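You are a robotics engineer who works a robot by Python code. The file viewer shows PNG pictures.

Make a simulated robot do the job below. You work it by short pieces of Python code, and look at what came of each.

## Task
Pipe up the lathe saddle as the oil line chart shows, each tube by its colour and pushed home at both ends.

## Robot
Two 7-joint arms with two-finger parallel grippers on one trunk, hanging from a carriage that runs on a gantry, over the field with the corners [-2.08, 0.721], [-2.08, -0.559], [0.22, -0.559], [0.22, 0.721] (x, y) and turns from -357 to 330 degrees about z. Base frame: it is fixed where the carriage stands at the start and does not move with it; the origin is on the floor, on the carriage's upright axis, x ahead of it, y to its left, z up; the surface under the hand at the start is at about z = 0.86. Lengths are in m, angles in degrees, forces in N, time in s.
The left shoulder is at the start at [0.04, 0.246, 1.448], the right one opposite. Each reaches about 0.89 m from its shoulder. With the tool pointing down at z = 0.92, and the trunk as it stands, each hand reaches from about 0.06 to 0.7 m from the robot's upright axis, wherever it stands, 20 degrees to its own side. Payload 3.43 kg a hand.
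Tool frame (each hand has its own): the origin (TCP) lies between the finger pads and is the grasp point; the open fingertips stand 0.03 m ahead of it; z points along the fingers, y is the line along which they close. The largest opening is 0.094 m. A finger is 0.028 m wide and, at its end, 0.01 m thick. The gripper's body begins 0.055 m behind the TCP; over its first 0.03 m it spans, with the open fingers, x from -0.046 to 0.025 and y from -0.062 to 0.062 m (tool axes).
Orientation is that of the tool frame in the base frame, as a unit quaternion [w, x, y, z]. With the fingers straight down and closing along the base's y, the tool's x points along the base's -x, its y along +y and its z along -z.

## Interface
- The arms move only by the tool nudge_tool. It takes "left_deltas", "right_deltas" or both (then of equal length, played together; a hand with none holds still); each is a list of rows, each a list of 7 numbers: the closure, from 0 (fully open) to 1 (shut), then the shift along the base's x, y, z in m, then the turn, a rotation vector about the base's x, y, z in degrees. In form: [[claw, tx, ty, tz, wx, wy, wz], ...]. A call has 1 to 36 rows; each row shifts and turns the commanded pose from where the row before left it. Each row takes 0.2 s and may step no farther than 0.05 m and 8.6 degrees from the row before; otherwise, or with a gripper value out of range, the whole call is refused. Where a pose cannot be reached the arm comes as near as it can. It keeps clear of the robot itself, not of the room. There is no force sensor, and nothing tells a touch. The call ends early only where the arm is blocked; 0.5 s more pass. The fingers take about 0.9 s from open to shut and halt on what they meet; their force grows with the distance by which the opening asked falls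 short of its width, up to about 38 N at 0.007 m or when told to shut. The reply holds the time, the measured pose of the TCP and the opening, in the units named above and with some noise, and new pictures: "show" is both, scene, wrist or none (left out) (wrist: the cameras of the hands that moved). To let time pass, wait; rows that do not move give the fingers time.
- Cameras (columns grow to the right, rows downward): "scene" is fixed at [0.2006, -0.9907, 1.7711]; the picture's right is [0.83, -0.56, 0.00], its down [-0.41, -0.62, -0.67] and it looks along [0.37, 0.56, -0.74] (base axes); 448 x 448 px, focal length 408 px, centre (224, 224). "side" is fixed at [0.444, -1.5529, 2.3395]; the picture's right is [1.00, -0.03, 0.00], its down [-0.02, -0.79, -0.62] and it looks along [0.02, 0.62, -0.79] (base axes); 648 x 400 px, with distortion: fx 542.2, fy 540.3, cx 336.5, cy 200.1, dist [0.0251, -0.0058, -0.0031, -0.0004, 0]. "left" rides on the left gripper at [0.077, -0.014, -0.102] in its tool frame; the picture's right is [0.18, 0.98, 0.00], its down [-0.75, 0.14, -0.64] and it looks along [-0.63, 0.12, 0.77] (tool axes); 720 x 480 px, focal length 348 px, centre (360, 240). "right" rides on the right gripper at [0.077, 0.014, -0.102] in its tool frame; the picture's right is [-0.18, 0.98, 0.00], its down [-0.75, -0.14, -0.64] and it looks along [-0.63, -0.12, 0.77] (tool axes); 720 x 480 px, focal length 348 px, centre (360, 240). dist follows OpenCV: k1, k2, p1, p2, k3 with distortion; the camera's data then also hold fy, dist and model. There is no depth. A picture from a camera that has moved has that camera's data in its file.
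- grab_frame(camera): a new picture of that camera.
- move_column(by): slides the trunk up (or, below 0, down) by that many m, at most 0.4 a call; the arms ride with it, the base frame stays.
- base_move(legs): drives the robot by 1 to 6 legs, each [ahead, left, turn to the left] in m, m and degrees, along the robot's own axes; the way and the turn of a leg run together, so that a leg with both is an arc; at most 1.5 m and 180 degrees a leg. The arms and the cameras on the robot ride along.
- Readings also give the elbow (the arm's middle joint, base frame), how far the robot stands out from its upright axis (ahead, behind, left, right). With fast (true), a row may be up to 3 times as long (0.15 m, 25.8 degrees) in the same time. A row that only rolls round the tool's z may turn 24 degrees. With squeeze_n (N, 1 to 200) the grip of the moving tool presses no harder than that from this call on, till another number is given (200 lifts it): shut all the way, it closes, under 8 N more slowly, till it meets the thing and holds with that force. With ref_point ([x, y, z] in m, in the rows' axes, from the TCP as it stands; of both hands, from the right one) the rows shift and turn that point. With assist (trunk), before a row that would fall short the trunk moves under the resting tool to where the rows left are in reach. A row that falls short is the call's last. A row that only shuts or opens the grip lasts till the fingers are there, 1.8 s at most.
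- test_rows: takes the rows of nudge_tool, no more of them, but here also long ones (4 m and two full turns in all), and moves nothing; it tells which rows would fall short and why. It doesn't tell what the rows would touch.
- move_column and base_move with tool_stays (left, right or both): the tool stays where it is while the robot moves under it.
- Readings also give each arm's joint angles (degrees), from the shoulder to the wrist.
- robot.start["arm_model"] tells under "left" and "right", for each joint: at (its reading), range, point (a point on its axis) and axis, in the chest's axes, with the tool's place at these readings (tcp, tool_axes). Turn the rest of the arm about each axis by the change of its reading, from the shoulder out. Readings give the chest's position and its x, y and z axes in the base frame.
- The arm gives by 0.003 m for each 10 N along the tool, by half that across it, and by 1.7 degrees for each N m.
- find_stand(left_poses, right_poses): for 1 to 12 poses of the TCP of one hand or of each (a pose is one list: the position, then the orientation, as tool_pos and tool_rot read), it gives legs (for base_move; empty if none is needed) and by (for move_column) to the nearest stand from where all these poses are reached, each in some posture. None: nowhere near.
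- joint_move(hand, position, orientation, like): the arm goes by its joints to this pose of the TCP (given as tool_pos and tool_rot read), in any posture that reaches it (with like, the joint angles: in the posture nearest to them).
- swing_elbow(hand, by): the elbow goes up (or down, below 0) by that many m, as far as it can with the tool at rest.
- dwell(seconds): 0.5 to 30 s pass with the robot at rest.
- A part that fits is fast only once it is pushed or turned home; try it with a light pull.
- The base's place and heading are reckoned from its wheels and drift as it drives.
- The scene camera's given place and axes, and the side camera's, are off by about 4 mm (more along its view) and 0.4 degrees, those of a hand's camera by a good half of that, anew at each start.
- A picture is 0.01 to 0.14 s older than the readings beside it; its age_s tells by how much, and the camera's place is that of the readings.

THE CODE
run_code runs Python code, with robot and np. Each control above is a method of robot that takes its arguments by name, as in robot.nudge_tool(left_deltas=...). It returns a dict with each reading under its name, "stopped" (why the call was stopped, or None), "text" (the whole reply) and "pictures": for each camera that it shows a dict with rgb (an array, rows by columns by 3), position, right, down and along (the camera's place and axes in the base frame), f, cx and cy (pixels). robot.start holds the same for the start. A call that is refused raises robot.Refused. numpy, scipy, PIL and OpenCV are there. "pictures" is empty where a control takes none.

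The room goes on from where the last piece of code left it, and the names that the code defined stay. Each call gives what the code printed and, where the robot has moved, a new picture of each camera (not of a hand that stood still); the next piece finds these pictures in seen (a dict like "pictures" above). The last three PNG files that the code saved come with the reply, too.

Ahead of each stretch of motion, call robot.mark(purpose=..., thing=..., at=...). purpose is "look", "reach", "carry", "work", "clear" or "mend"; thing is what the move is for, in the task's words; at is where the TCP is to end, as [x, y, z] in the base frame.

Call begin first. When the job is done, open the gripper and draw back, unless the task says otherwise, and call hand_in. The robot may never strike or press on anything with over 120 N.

Request:
begin()

```text
The code runs in /workdir/runs/start0.
t: 0.0
left_tool_pos: [0.5316, -0.0664, 1.1189]
left_tool_rot: [0.0, 0.0, 1.0, 0.0]
left_grip_width: 0.094
left_joint angles: [37.4, -16.7, -36.3, 71.5, 26.6, -113.0, 13.6]
left_elbow: [0.2555, 0.1312, 1.2081]
right_tool_pos: [0.3557, -0.3986, 1.1674]
right_tool_rot: [0.001, 0.001, 1.0, 0.0]
right_grip_width: 0.0939
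right_joint angles: [-28.7, 123.1, 7.0, 126.5, -52.8, 8.9, 140.2]
right_elbow: [0.1582, -0.5279, 1.6002]
trunk travel left (down, up): [-0.601, 0.18]
robot x, y, heading: [-0.0042, -0.0009, 0.2]
stands out: [0.579, 0.094, 0.318, 0.613]
chest position: [0.0004, -0.0004, 1.4484]
chest axes: [[1.0, 0.0, 0.0], [0.0, 1.0, 0.0], [0.0, 0.0, 1.0]]
at 0 s; pictures: scene, right, left, side
```

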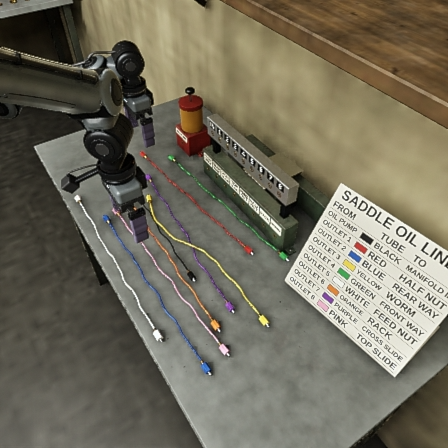

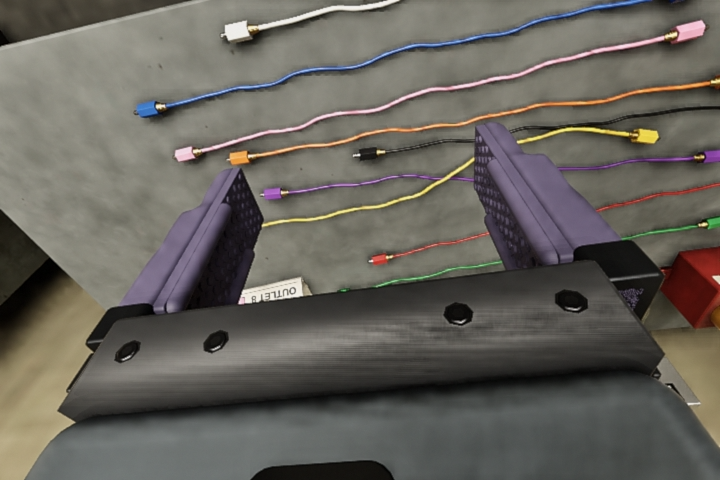

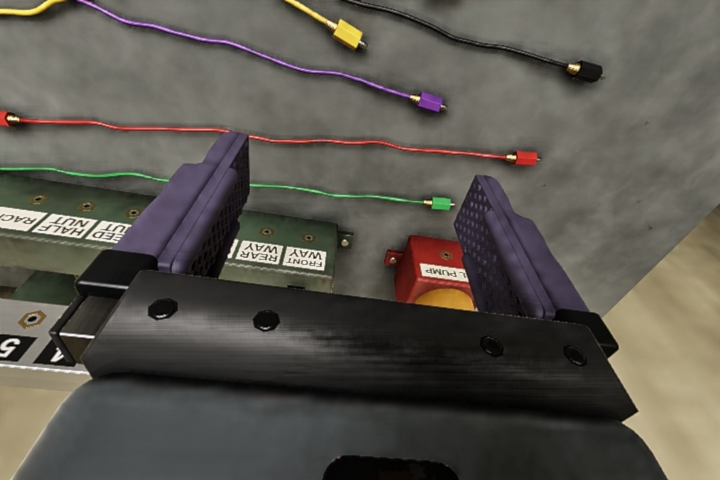

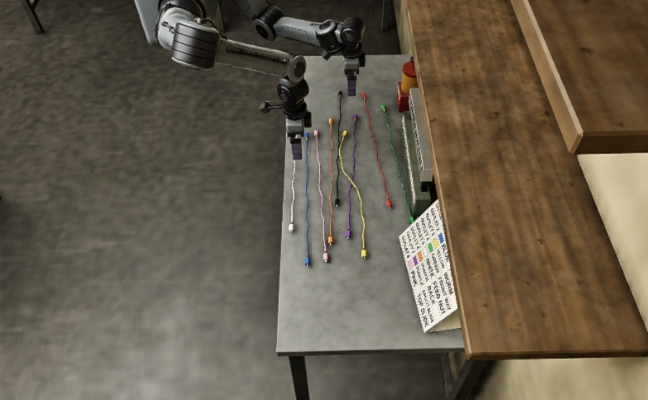

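```python
import cv2, os
from PIL import Image
S=robot.start
print(S.keys())
for k,p in S['pictures'].items():
    print(k,{a:(b if a!='rgb' else b.shape) for a,b in p.items()})
print(S['arm_model'])
def save(img,name):
    Image.fromarray(np.clip(img,0,255).astype(np.uint8)).save(name)
def crop(img,x0,y0,x1,y1,s,name=None):
    c=cv2.resize(np.clip(img[y0:y1,x0:x1],0,255).astype(np.uint8),None,fx=s,fy=s,interpolation=cv2.INTER_CUBIC)
    if name: save(c,name)
    return c
r=robot.grab_frame(camera='scene')
print(r.keys(), r['text'])
crop(S['pictures']['scene']['rgb'],270,170,448,390,5,'a.png')
crop(S['pictures']['scene']['rgb'],160,80,320,270,6,'b.png')
```

```text
dict_keys(['stopped', 'text', 't', 'left_tool_pos', 'left_tool_rot', 'left_grip_width', 'left_joint angles', 'left_elbow', 'right_tool_pos', 'right_tool_rot', 'right_grip_width', 'right_joint angles', 'right_elbow', 'trunk travel left (down, up)', 'robot x, y, heading', 'stands out', 'chest position', 'chest axes', 'pictures', 'arm_model'])
scene {'position': array([ 0.2006, -0.9907,  1.7711]), 'right': array([ 0.8316, -0.5554,  0.    ]), 'down': array([-0.4124, -0.6176, -0.6697]), 'along': array([ 0.3719,  0.5569, -0.7427]), 'f': 407.8, 'cx': 224.0, 'cy': 224.0, 'age_s': 0.068, 'rgb': (448, 448, 3)}
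right {'position': array([ 0.2779, -0.3838,  1.2688]), 'right': array([1.846e-01, 9.828e-01, 5.000e-04]), 'down': array([ 0.7528, -0.1417,  0.6427]), 'along': array([ 0.6318, -0.1183, -0.7661]), 'f': 347.5, 'cx': 360.0, 'cy': 240.0, 'age_s': 0.038, 'rgb': (480, 720, 3)}
left {'position': array([ 0.4552, -0.0814,  1.2223]), 'right': array([-0.1832,  0.9831, -0.0016]), 'down': array([0.7524, 0.1412, 0.6434]), 'along': array([ 0.6327,  0.1166, -0.7655]), 'f': 347.5, 'cx': 360.0, 'cy': 240.0, 'age_s': 0.045, 'rgb': (480, 720, 3)}
side {'position': array([ 0.444 , -1.5529,  2.3395]), 'right': array([ 0.9997, -0.0258,  0.    ]), 'down': array([-0.0203, -0.7866, -0.6171]), 'along': array([ 0.0159,  0.6169, -0.7869]), 'f': 542.2, 'cx': 336.5, 'cy': 200.1, 'fy': 540.3, 'dist': array([ 0.0251, -0.0058, -0.0031, -0.0004,  0.    ]), 'model': 'radial', 'age_s': 0.097, 'rgb': (400, 648, 3)}
{'left': {'at': [37.36, -16.7, -36.3, 71.47, 26.6, -113.03, 13.63], 'range': [[-66.0, 170.0], [-23.0, 147.0], [-147.0, 147.0], [2.0, 144.0], [-84.0, 84.0], [-115.0, 115.0], [-172.0, 172.0]], 'point': [[0.04, 0.1732, 0.0], [0.04, 0.2462, 0.0], [0.0991, 0.217, -0.0774], [0.2537, 0.1311, -0.2384], [0.4621, -0.0498, -0.1681], [0.532, -0.0668, -0.1375], [0.532, -0.0668, -0.1925]], 'axis': [[0.0, -1.0, 0.0], [0.7948, 0.0, 0.6069], [-0.5813, 0.2874, 0.7613], [-0.6111, -0.7719, -0.1752], [-0.3804, 0.0923, 0.9202], [-0.2356, -0.9719, 0.0001], [-0.0003, 0.0001, 1.0]], 'slides': [False, False, False, False, False, False, False], 'tcp': [0.532, -0.0668, -0.3275], 'tool_axes': [[-1.0, -0.0001, -0.0003], [-0.0001, 1.0, -0.0001], [0.0003, -0.0001, -1.0]]}, 'right': {'at': [-28.7, 123.14, 7.01, 126.54, -52.85, 8.9, 140.15], 'range': [[-66.0, 170.0], [-23.0, 147.0], [-147.0, 147.0], [2.0, 144.0], [-84.0, 84.0], [-115.0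, 115.0], [-172.0, 172.0]], 'point': [[0.04, -0.1732, 0.0], [0.04, -0.2462, 0.0], [0.0667, -0.3313, 0.0488], [0.1577, -0.5278, 0.1504], [0.3463, -0.3913, -0.0136], [0.3556, -0.399, -0.0908], [0.3556, -0.399, -0.1458]], 'axis': [[0.0, -1.0, 0.0], [-0.8771, 0.0, 0.4803], [0.2626, -0.8373, 0.4795], [0.2921, 0.5426, 0.7876], [0.7585, -0.633, 0.1548], [0.6407, 0.7678, 0.0002], [0.0002, 0.0001, -1.0]], 'slides': [False, False, False, False, False, False, False], 'tcp': [0.3556, -0.399, -0.2808], 'tool_axes': [[-1.0, -0.0001, -0.0002], [-0.0001, 1.0, 0.0001], [0.0002, 0.0001, -1.0]]}}
dict_keys(['stopped', 'text', 'taken', 'pictures']) taken
at 0 s; pictures: a.png, b.png
```

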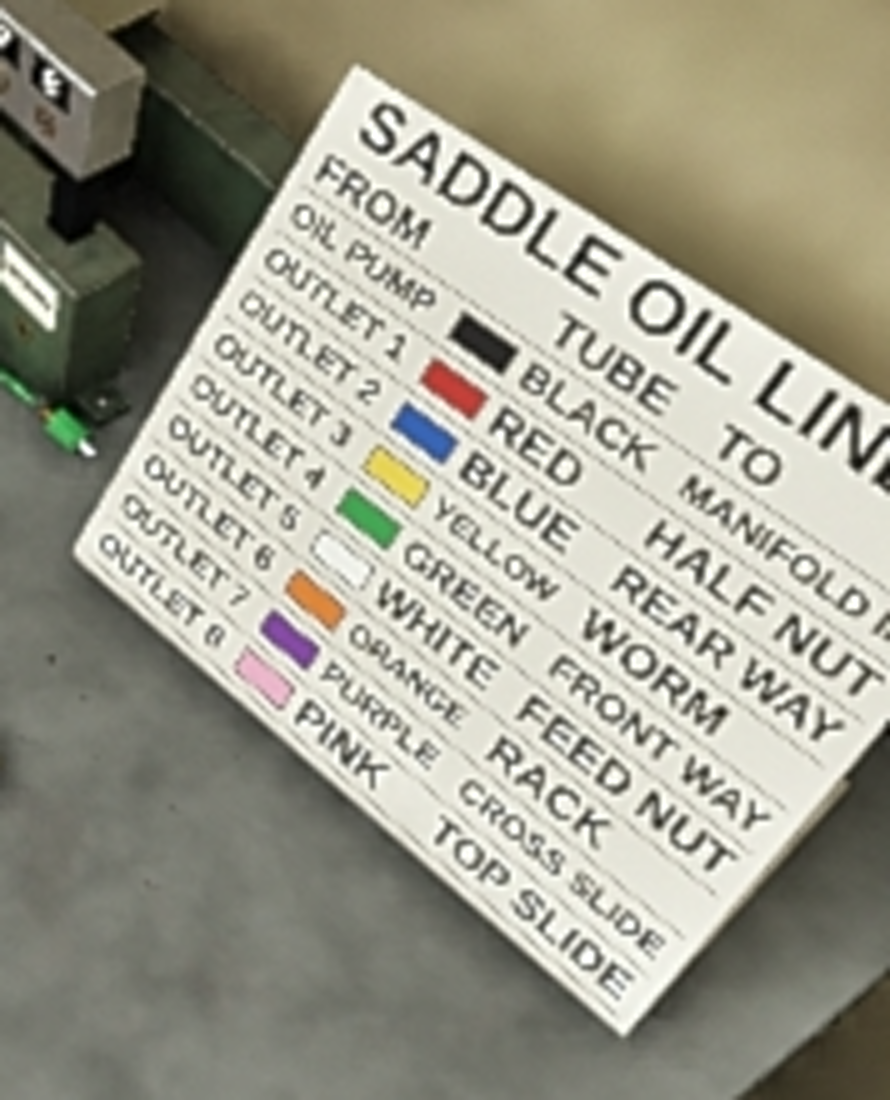

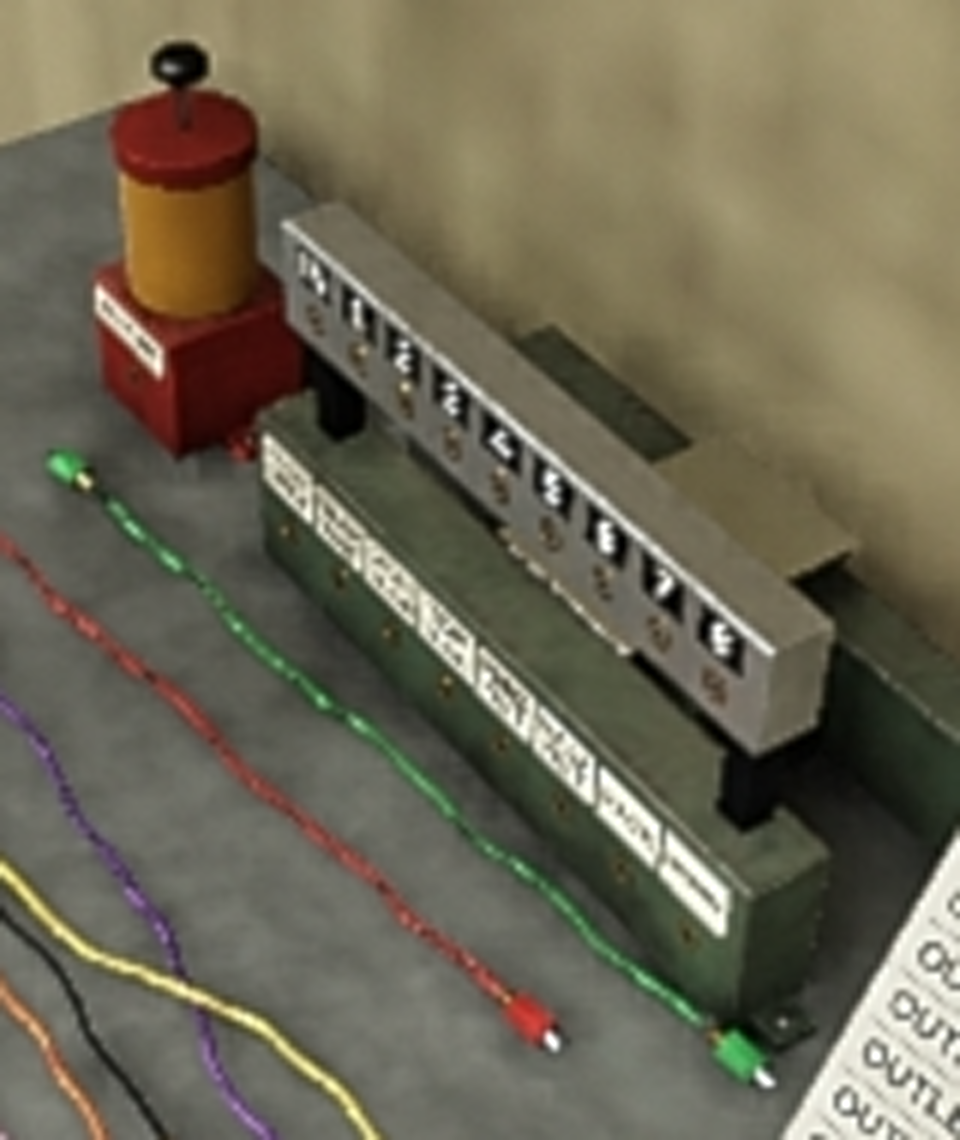

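```python
def avg(cam,n=8):
    ps=[robot.grab_frame(camera=cam)['pictures'][cam] for i in range(n)]
    p=dict(ps[0]); p['rgb']=np.mean([q['rgb'].astype(np.float32) for q in ps],0)
    for k in ['position','right','down','along']:
        p[k]=np.mean([q[k] for q in ps],0)
    p['all']=ps
    return p
P0={c:avg(c) for c in ['scene','side','left','right']}
for c in ['left','right']:
    print([q['position'] for q in P0[c]['all']])
    print(np.std([q['rgb'].astype(float) for q in P0[c]['all']],0).mean())
crop(P0['left']['rgb'],0,0,720,400,2,'a.png')
crop(P0['right']['rgb'],0,0,720,400,2,'b.png')
crop(P0['side']['rgb'],270,40,470,340,4,'c.png')
```

```text
[array([ 0.4552, -0.0814,  1.2223]), array([ 0.4552, -0.0814,  1.2223]), array([ 0.4552, -0.0814,  1.2223]), array([ 0.4552, -0.0814,  1.2223]), array([ 0.4552, -0.0814,  1.2223]), array([ 0.4552, -0.0814,  1.2223]), array([ 0.4552, -0.0814,  1.2223]), array([ 0.4552, -0.0814,  1.2223])]
2.921928501360728
[array([ 0.2779, -0.3838,  1.2688]), array([ 0.2779, -0.3838,  1.2688]), array([ 0.2779, -0.3838,  1.2688]), array([ 0.2779, -0.3838,  1.2688]), array([ 0.2779, -0.3838,  1.2688]), array([ 0.2779, -0.3838,  1.2688]), array([ 0.2779, -0.3838,  1.2688]), array([ 0.2779, -0.3838,  1.2688])]
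4.476500210627138
at 0 s; pictures: a.png, b.png, c.png
```

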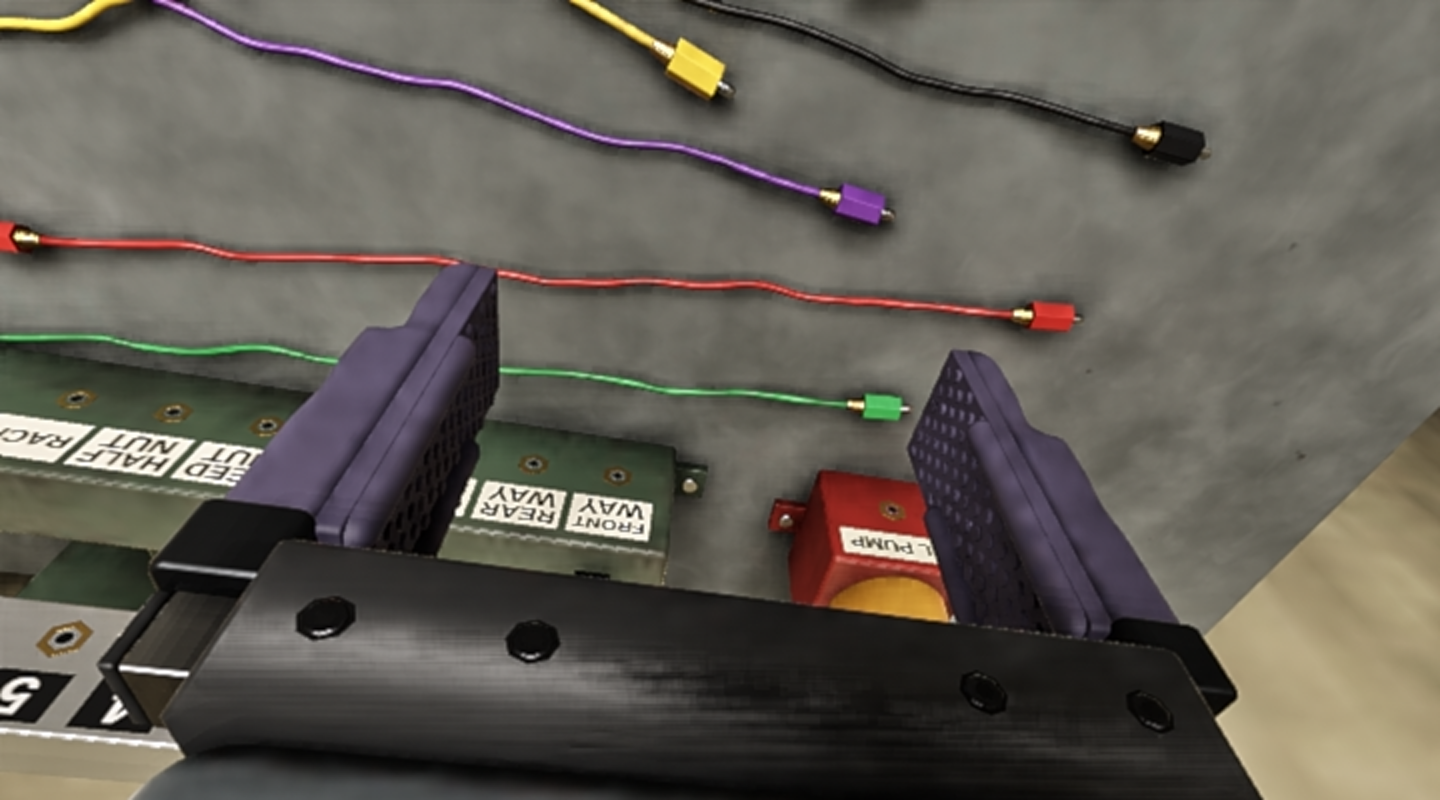

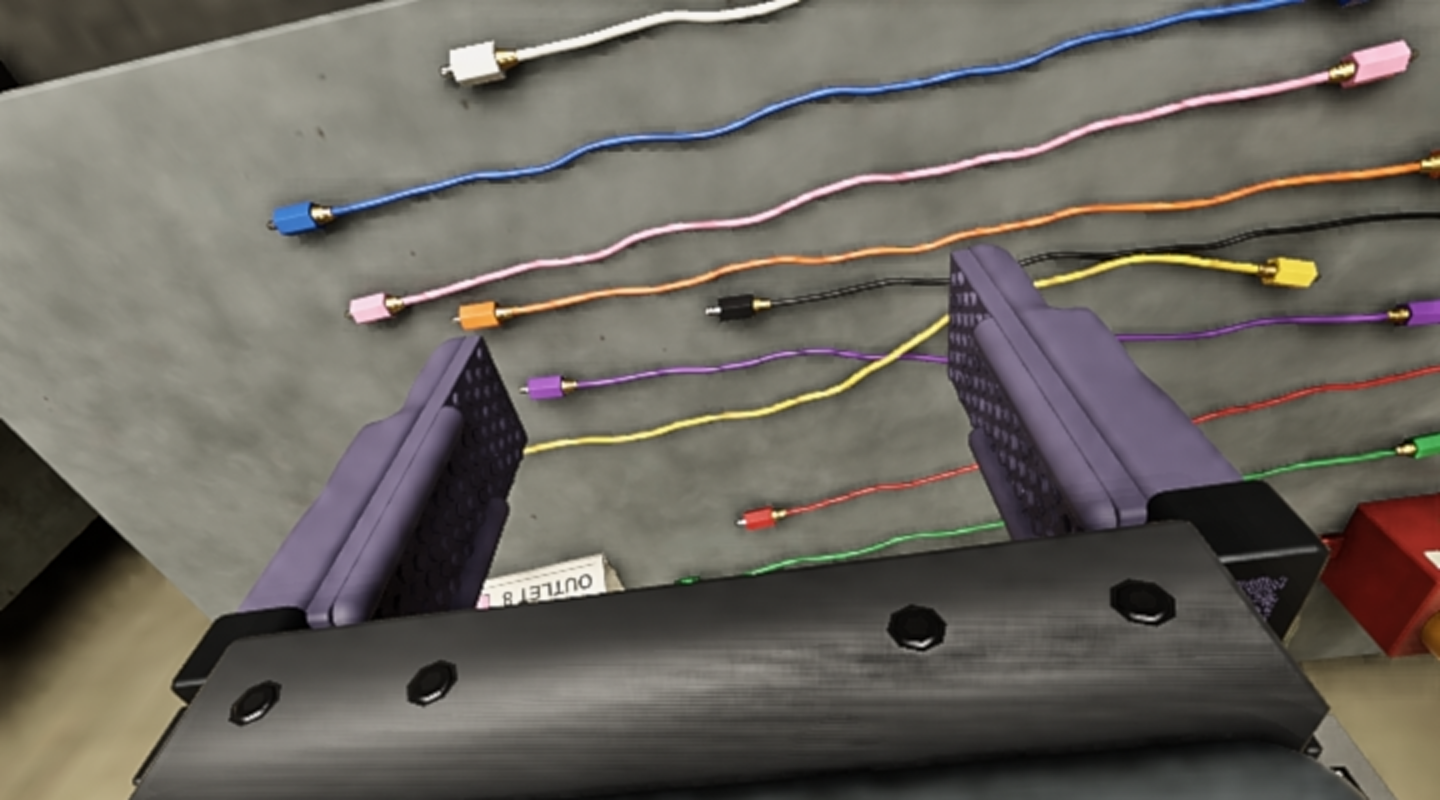

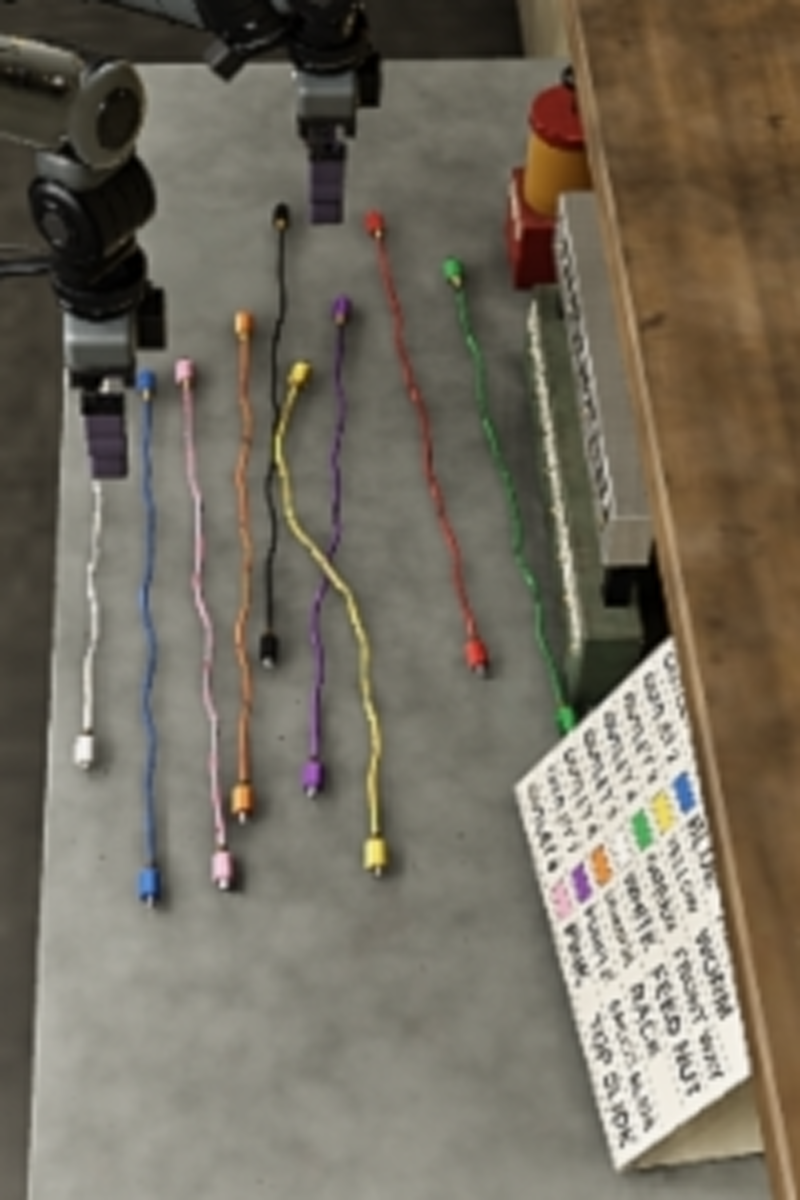

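```python
from scipy.spatial.transform import Rotation as Rot
from scipy.optimize import least_squares
np.set_printoptions(precision=4,suppress=True,linewidth=160)
def camR(p):
    M=np.array([p['right'],p['down'],p['along']],float)
    u,s,vt=np.linalg.svd(M); return u@vt
def Kd(p):
    K=np.array([[p['f'],0,p['cx']],[0,p.get('fy',p['f']),p['cy']],[0,0,1.]])
    return K,np.array(p.get('dist',np.zeros(5)),float)
def proj(p,X):
    X=np.atleast_2d(np.array(X,float)); c=(X-p['position'])@camR(p).T
    K,d=Kd(p)
    uv=cv2.projectPoints(c,np.zeros(3),np.zeros(3),K,d)[0].reshape(-1,2)
    return uv-0.5   # pixel-index coords (pixel centre = integer)
def ray(p,uv):
    K,d=Kd(p)
    n=cv2.undistortPoints(np.array(uv,float).reshape(1,1,2)+0.5,K,d).ravel()
    v=camR(p).T@np.array([n[0],n[1],1.]); return np.array(p['position']),v/np.linalg.norm(v)
def onz(p,uv,z):
    o,v=ray(p,uv); return o+v*(z-o[2])/v[2]
def onplane(p,uv,p0,n):
    o,v=ray(p,uv); return o+v*((np.array(p0)-o)@n)/(v@n)
def tri(obs):
    A=np.zeros((3,3));b=np.zeros(3)
    for p,uv in obs:
        o,v=ray(p,uv);M=np.eye(3)-np.outer(v,v);A+=M;b+=M@o
    X=np.linalg.solve(A,b)
    r=least_squares(lambda X:np.concatenate([proj(p,X)[0]-uv for p,uv in obs]),X)
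    return r.x,r.fun
def zoom(p,x0,y0,x1,y1,s,name=None,step=10,pts=None,gain=1.0):
    img=p['rgb'] if isinstance(p,dict) else p
    x0=max(0,int(x0));y0=max(0,int(y0));x1=int(x1);y1=int(y1)
    c=crop(255*(np.clip(img,0,255)/255.)**(1/gain),x0,y0,x1,y1,s).copy()
    if step:
      for x in range((x0//step+1)*step,x1,step):
        X=int((x-x0+.5)*s); cv2.line(c,(X,0),(X,8),(0,255,255),1); cv2.putText(c,str(x),(X-12,20),0,0.38,(0,255,255),1)
      for y in range((y0//step+1)*step,y1,step):
        Y=int((y-y0+.5)*s); cv2.line(c,(0,Y),(8,Y),(0,255,255),1); cv2.putText(c,str(y),(10,Y+4),0,0.38,(0,255,255),1)
    if pts is not None:
        for u,v in np.atleast_2d(pts):
            cv2.drawMarker(c,(int((u-x0+.5)*s),int((v-y0+.5)*s)),(0,255,255),cv2.MARKER_CROSS,7,1)
    if name: save(c,name)
    return c
# plug centres
L={'yellow':(347.5,34),'purple':(430,101.5),'red':(526,158),'green':(441,203),'black':(588,71)}
Rr={'yellow':(647,135.5),'pink':(690,30.5),'white2':(236,31),'blue2':(146,108.5),'pink2':(183.5,153.5),'orange2':(238,157.5),'purple2':(272,193.5),'black2':(368,153),'red2':(378.5,258.5)}
Sd={'black':(281,215),'red':(374,222),'green':(452,270),'purple':(341,307),'orange':(243,322),'yellow':(299,374),'pink':(184,370),'blue':(146,381),'white2':(85,748),'blue2':(149,884),'pink2':(223,866),'orange2':(242,798),'purple2':(313,774),'black2':(268,648),'red2':(476,655),'yellow2':(375,852),'green2':(567,718)}
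Sd={k:(270+v[0]/4-.5,40+v[1]/4-.5) for k,v in Sd.items()}
for k in Sd:
    obs=[(P0['side'],Sd[k])]
    if k in L: obs.append((P0['left'],L[k]))
    if k in Rr: obs.append((P0['right'],Rr[k]))
    if len(obs)>1: print(k,*tri(obs))
    else: print(k,onz(P0['side'],Sd[k],0.867))
zoom(P0['left'],300,0,620,130,5,'a.png')
zoom(P0['scene'],170,110,310,270,8,'b.png',gain=1.3)
zoom(P0['scene'],60,130,300,390,5,'c.png')
```

```text
black [0.5025 0.1411 0.8768] [-0.1085  0.0357  0.      0.0235]
red [0.595  0.1289 0.8746] [-0.3424  0.3149  0.0336  0.1225]
green [0.669  0.0577 0.8735] [-0.1807  0.1981  0.0258  0.0789]
purple [0.5563 0.0071 0.8745] [-0.2735  0.1237  0.0053  0.0706]
orange [ 0.4616 -0.0028  0.867 ]
yellow [ 0.5124 -0.0803  0.874 ] [-0.2434 -0.4027  1.9134 -1.9534 -1.4245  3.2577]
pink [ 0.4029 -0.066   0.8629] [-0.243   0.5347  0.1109  0.0999]
blue [ 0.3678 -0.0811  0.867 ]
white2 [ 0.3173 -0.5147  0.8745] [-1.1874  0.2235  0.1285  0.2683]
blue2 [ 0.3706 -0.6468  0.8721] [-1.381   0.3462  0.2005  0.3872]
pink2 [ 0.4292 -0.6325  0.8726] [-1.3777  0.531   0.2652  0.4466]
orange2 [ 0.4463 -0.5683  0.8733] [-1.1164  0.5309  0.2373  0.3711]
purple2 [ 0.5051 -0.5455  0.8717] [-1.0378  0.6682  0.285   0.3984]
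black2 [ 0.4729 -0.4092  0.8672] [-0.6718  0.5027  0.1807  0.2386]
red2 [ 0.6517 -0.4231  0.8693] [-0.3796  0.4933  0.1942  0.2087]
yellow2 [ 0.5555 -0.6171  0.867 ]
green2 [ 0.7241 -0.4882  0.867 ]
at 0 s; pictures: a.png, b.png, c.png
```

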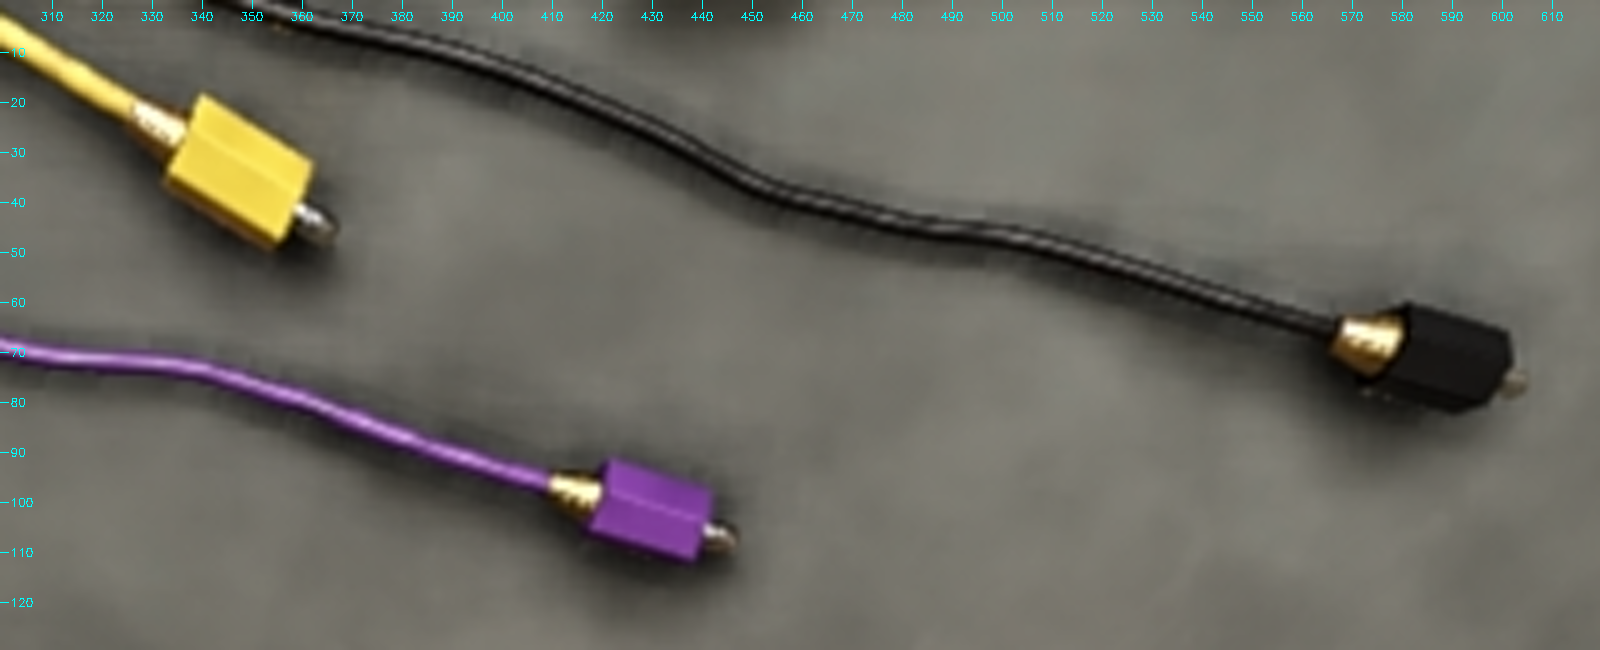

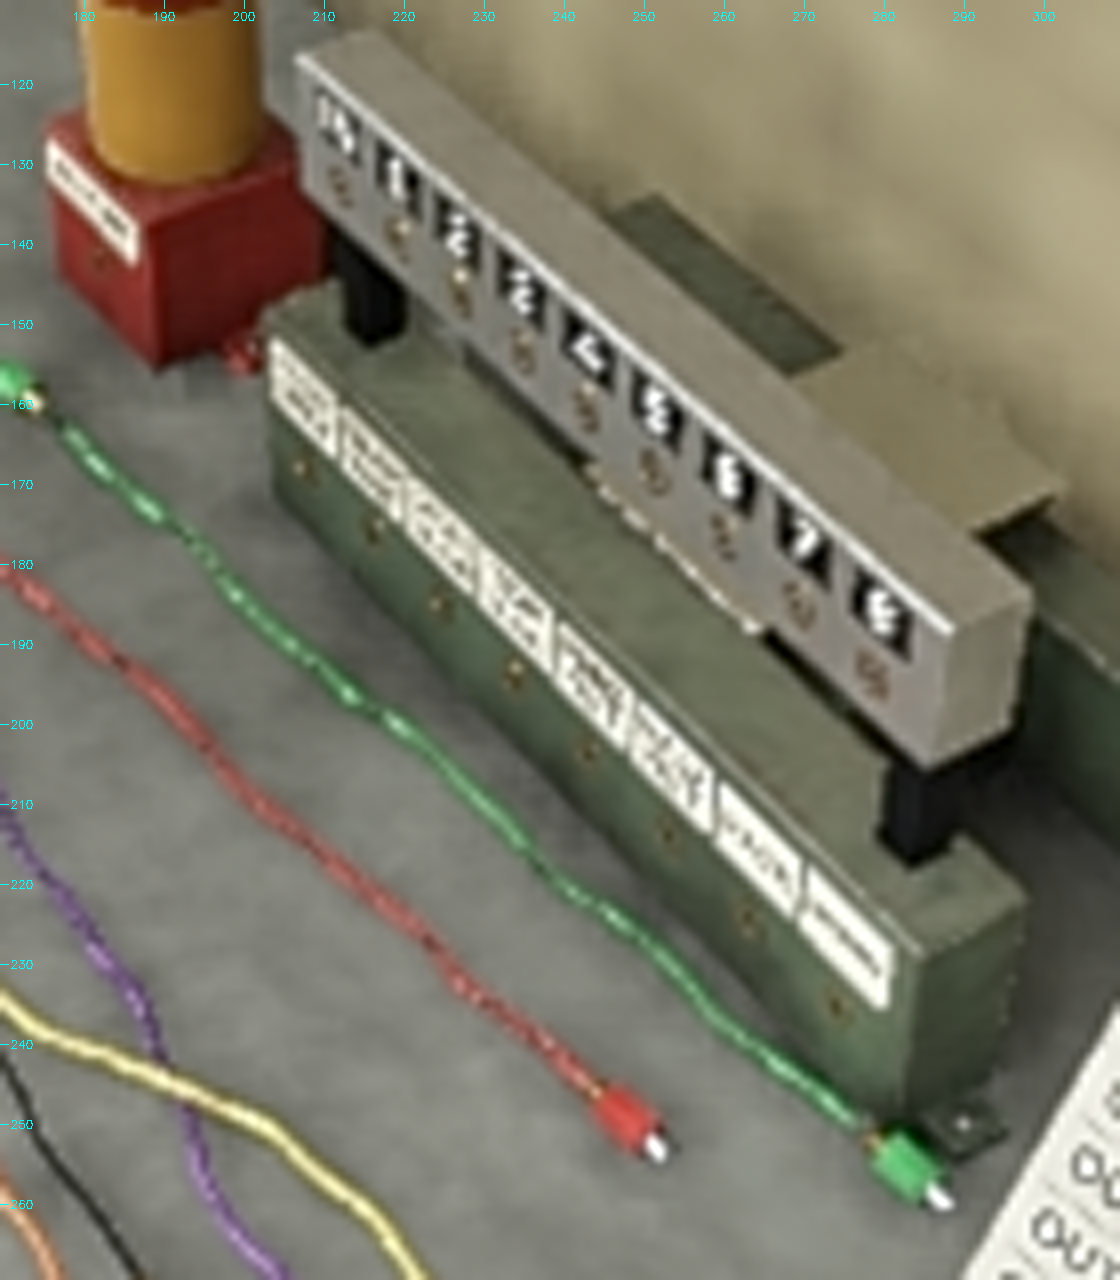

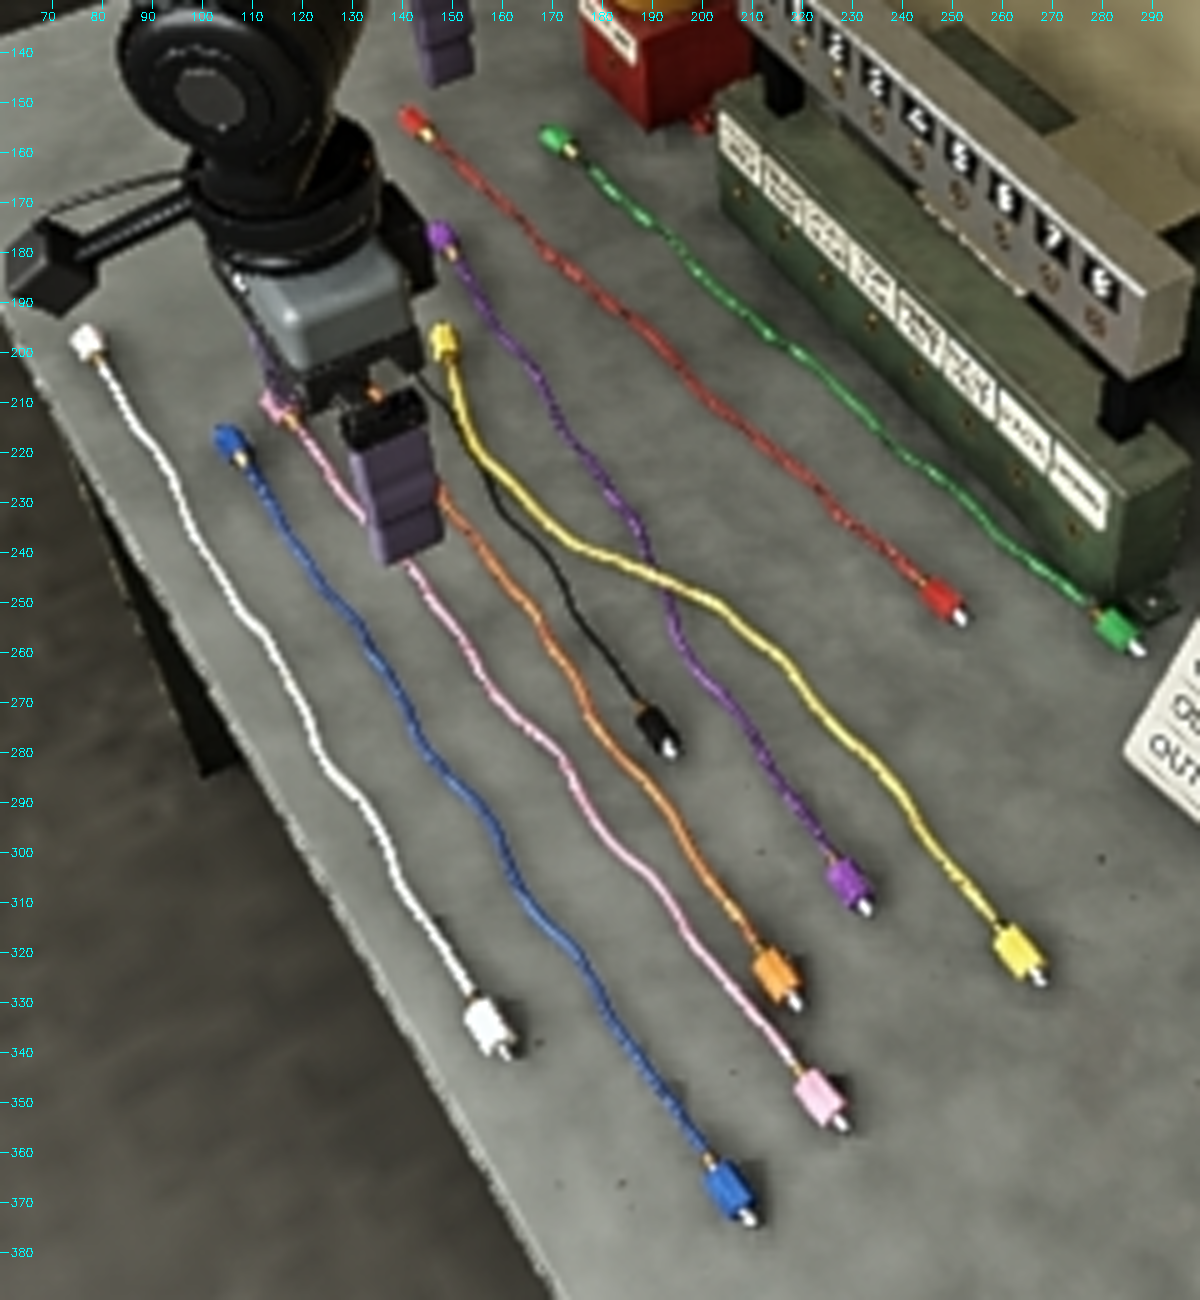

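```python
zb=lambda X,Y:(170+X/8-.5,110+Y/8-.5)
zc=lambda X,Y:(60+X/5-.5,130+Y/5-.5)
Sc={}
for n,xy in zip(['IN','1','2','3','4','5','6','7','8'],[(340,187),(399,237),(460,293),(523,351),(587,408),(654,472),(724,537),(799,604),(871,678)]): Sc['M'+n]=zb(*xy)
for n,xy in zip(range(8),[(305,466),(373,531),(442,602),(514,674),(588,749),(668,831),(750,915),(836,1003)]): Sc['S%d'%n]=zb(*xy)
Sc['P']=zb(100,258)
for k,xy in {'red':(412,120),'green':(553,139),'purple':(440,235),'yellow':(444,339),'white':(86,341),'blue':(229,440),'white2':(489,1026),'blue2':(729,1189),'pink2':(820,1096),'orange2':(777,973),'purple2':(849,882),'black2':(657,727),'yellow2':(1019,953),'red2':(943,599),'green2':(1118,631)}.items(): Sc[k]=zc(*xy)
L.update({'S0':(308.5,237.3),'S1':(266.3,231.5),'S4':(133,212.3),'S5':(86.3,205.7),'S6':(38,199),'M5':(32,318.7),'P':(446,255)})
for k in Sc:
    obs=[(P0['scene'],Sc[k])]
    if k in L: obs.append((P0['left'],L[k]))
    if k in Rr: obs.append((P0['right'],Rr[k]))
    if k in Sd: obs.append((P0['side'],Sd[k]))
    if len(obs)>1: print(k,*tri(obs))
zoom(P0['left'],0,170,200,380,6,'a.png')
zoom(P0['left'],230,190,480,310,6,'b.png')
zoom(P0['scene'],0,0,448,448,3,'c.png',step=20)
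```

```text
M5 [ 0.7459 -0.3129  1.0384] [ 0.1949 -0.436  -0.0188 -0.148 ]
S0 [ 0.737  -0.0937  0.891 ] [ 0.1724 -0.2732 -0.0036 -0.1211]
S1 [ 0.7366 -0.1451  0.892 ] [ 0.0191 -0.0289 -0.0002 -0.0131]
S4 [ 0.7346 -0.297   0.8941] [-0.1089  0.1492 -0.0011  0.0706]
S5 [ 0.7349 -0.3478  0.8936] [-0.047   0.0628 -0.0007  0.0302]
S6 [ 0.7347 -0.3981  0.894 ] [ 0.0115 -0.015   0.0002 -0.0074]
P [0.7428 0.0889 0.8806] [ 0.0764 -0.1511 -0.0059 -0.063 ]
red [0.5995 0.1357 0.8632] [-1.0397 -0.9328 -0.0494  0.0262  0.5595  1.343 ]
green [0.6737 0.0608 0.8652] [-0.7689 -1.4258 -0.0768 -0.2472  0.7958  1.2347]
purple [0.5588 0.0092 0.8663] [-1.0855 -0.7127 -0.0574  0.1324  0.2748  1.3028]
yellow [ 0.5129 -0.0802  0.8723] [-2.5112 -1.9957  1.9816 -1.6659 -2.3598  3.0268 -0.1226 -0.1065]
blue [ 0.3685 -0.0976  0.8757] [-0.4698 -1.0599  0.0399  1.4608]
white2 [ 0.3186 -0.5177  0.8662] [-2.3385 -0.7691  0.0705  0.7962 -0.6651  2.3862]
blue2 [ 0.3724 -0.6508  0.8667] [-2.04   -0.5559  0.134   0.9465 -0.7392  2.3112]
pink2 [ 0.4318 -0.6365  0.8669] [-1.8798 -0.7442  0.1293  0.8616 -0.5006  2.5214]
orange2 [ 0.4494 -0.5717  0.8669] [-1.929  -0.7842  0.0847  0.7311 -0.0994  2.4831]
purple2 [ 0.5087 -0.5484  0.8656] [-1.6134 -1.0414  0.0166  0.5212  0.0641  2.4212]
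black2 [ 0.4767 -0.4099  0.8601] [-1.7805 -0.5515  0.0397  0.4967  0.4326  1.9058]
yellow2 [ 0.55   -0.6397  0.8918] [ 0.0451 -1.5898 -1.0469  1.8675]
red2 [ 0.6568 -0.4244  0.8635] [-1.767  -1.2189 -0.312   0.141   1.0125  1.7952]
green2 [ 0.7175 -0.5098  0.8849] [-0.258  -1.8294 -0.6842  2.137 ]
at 0 s; pictures: a.png, b.png, c.png
```

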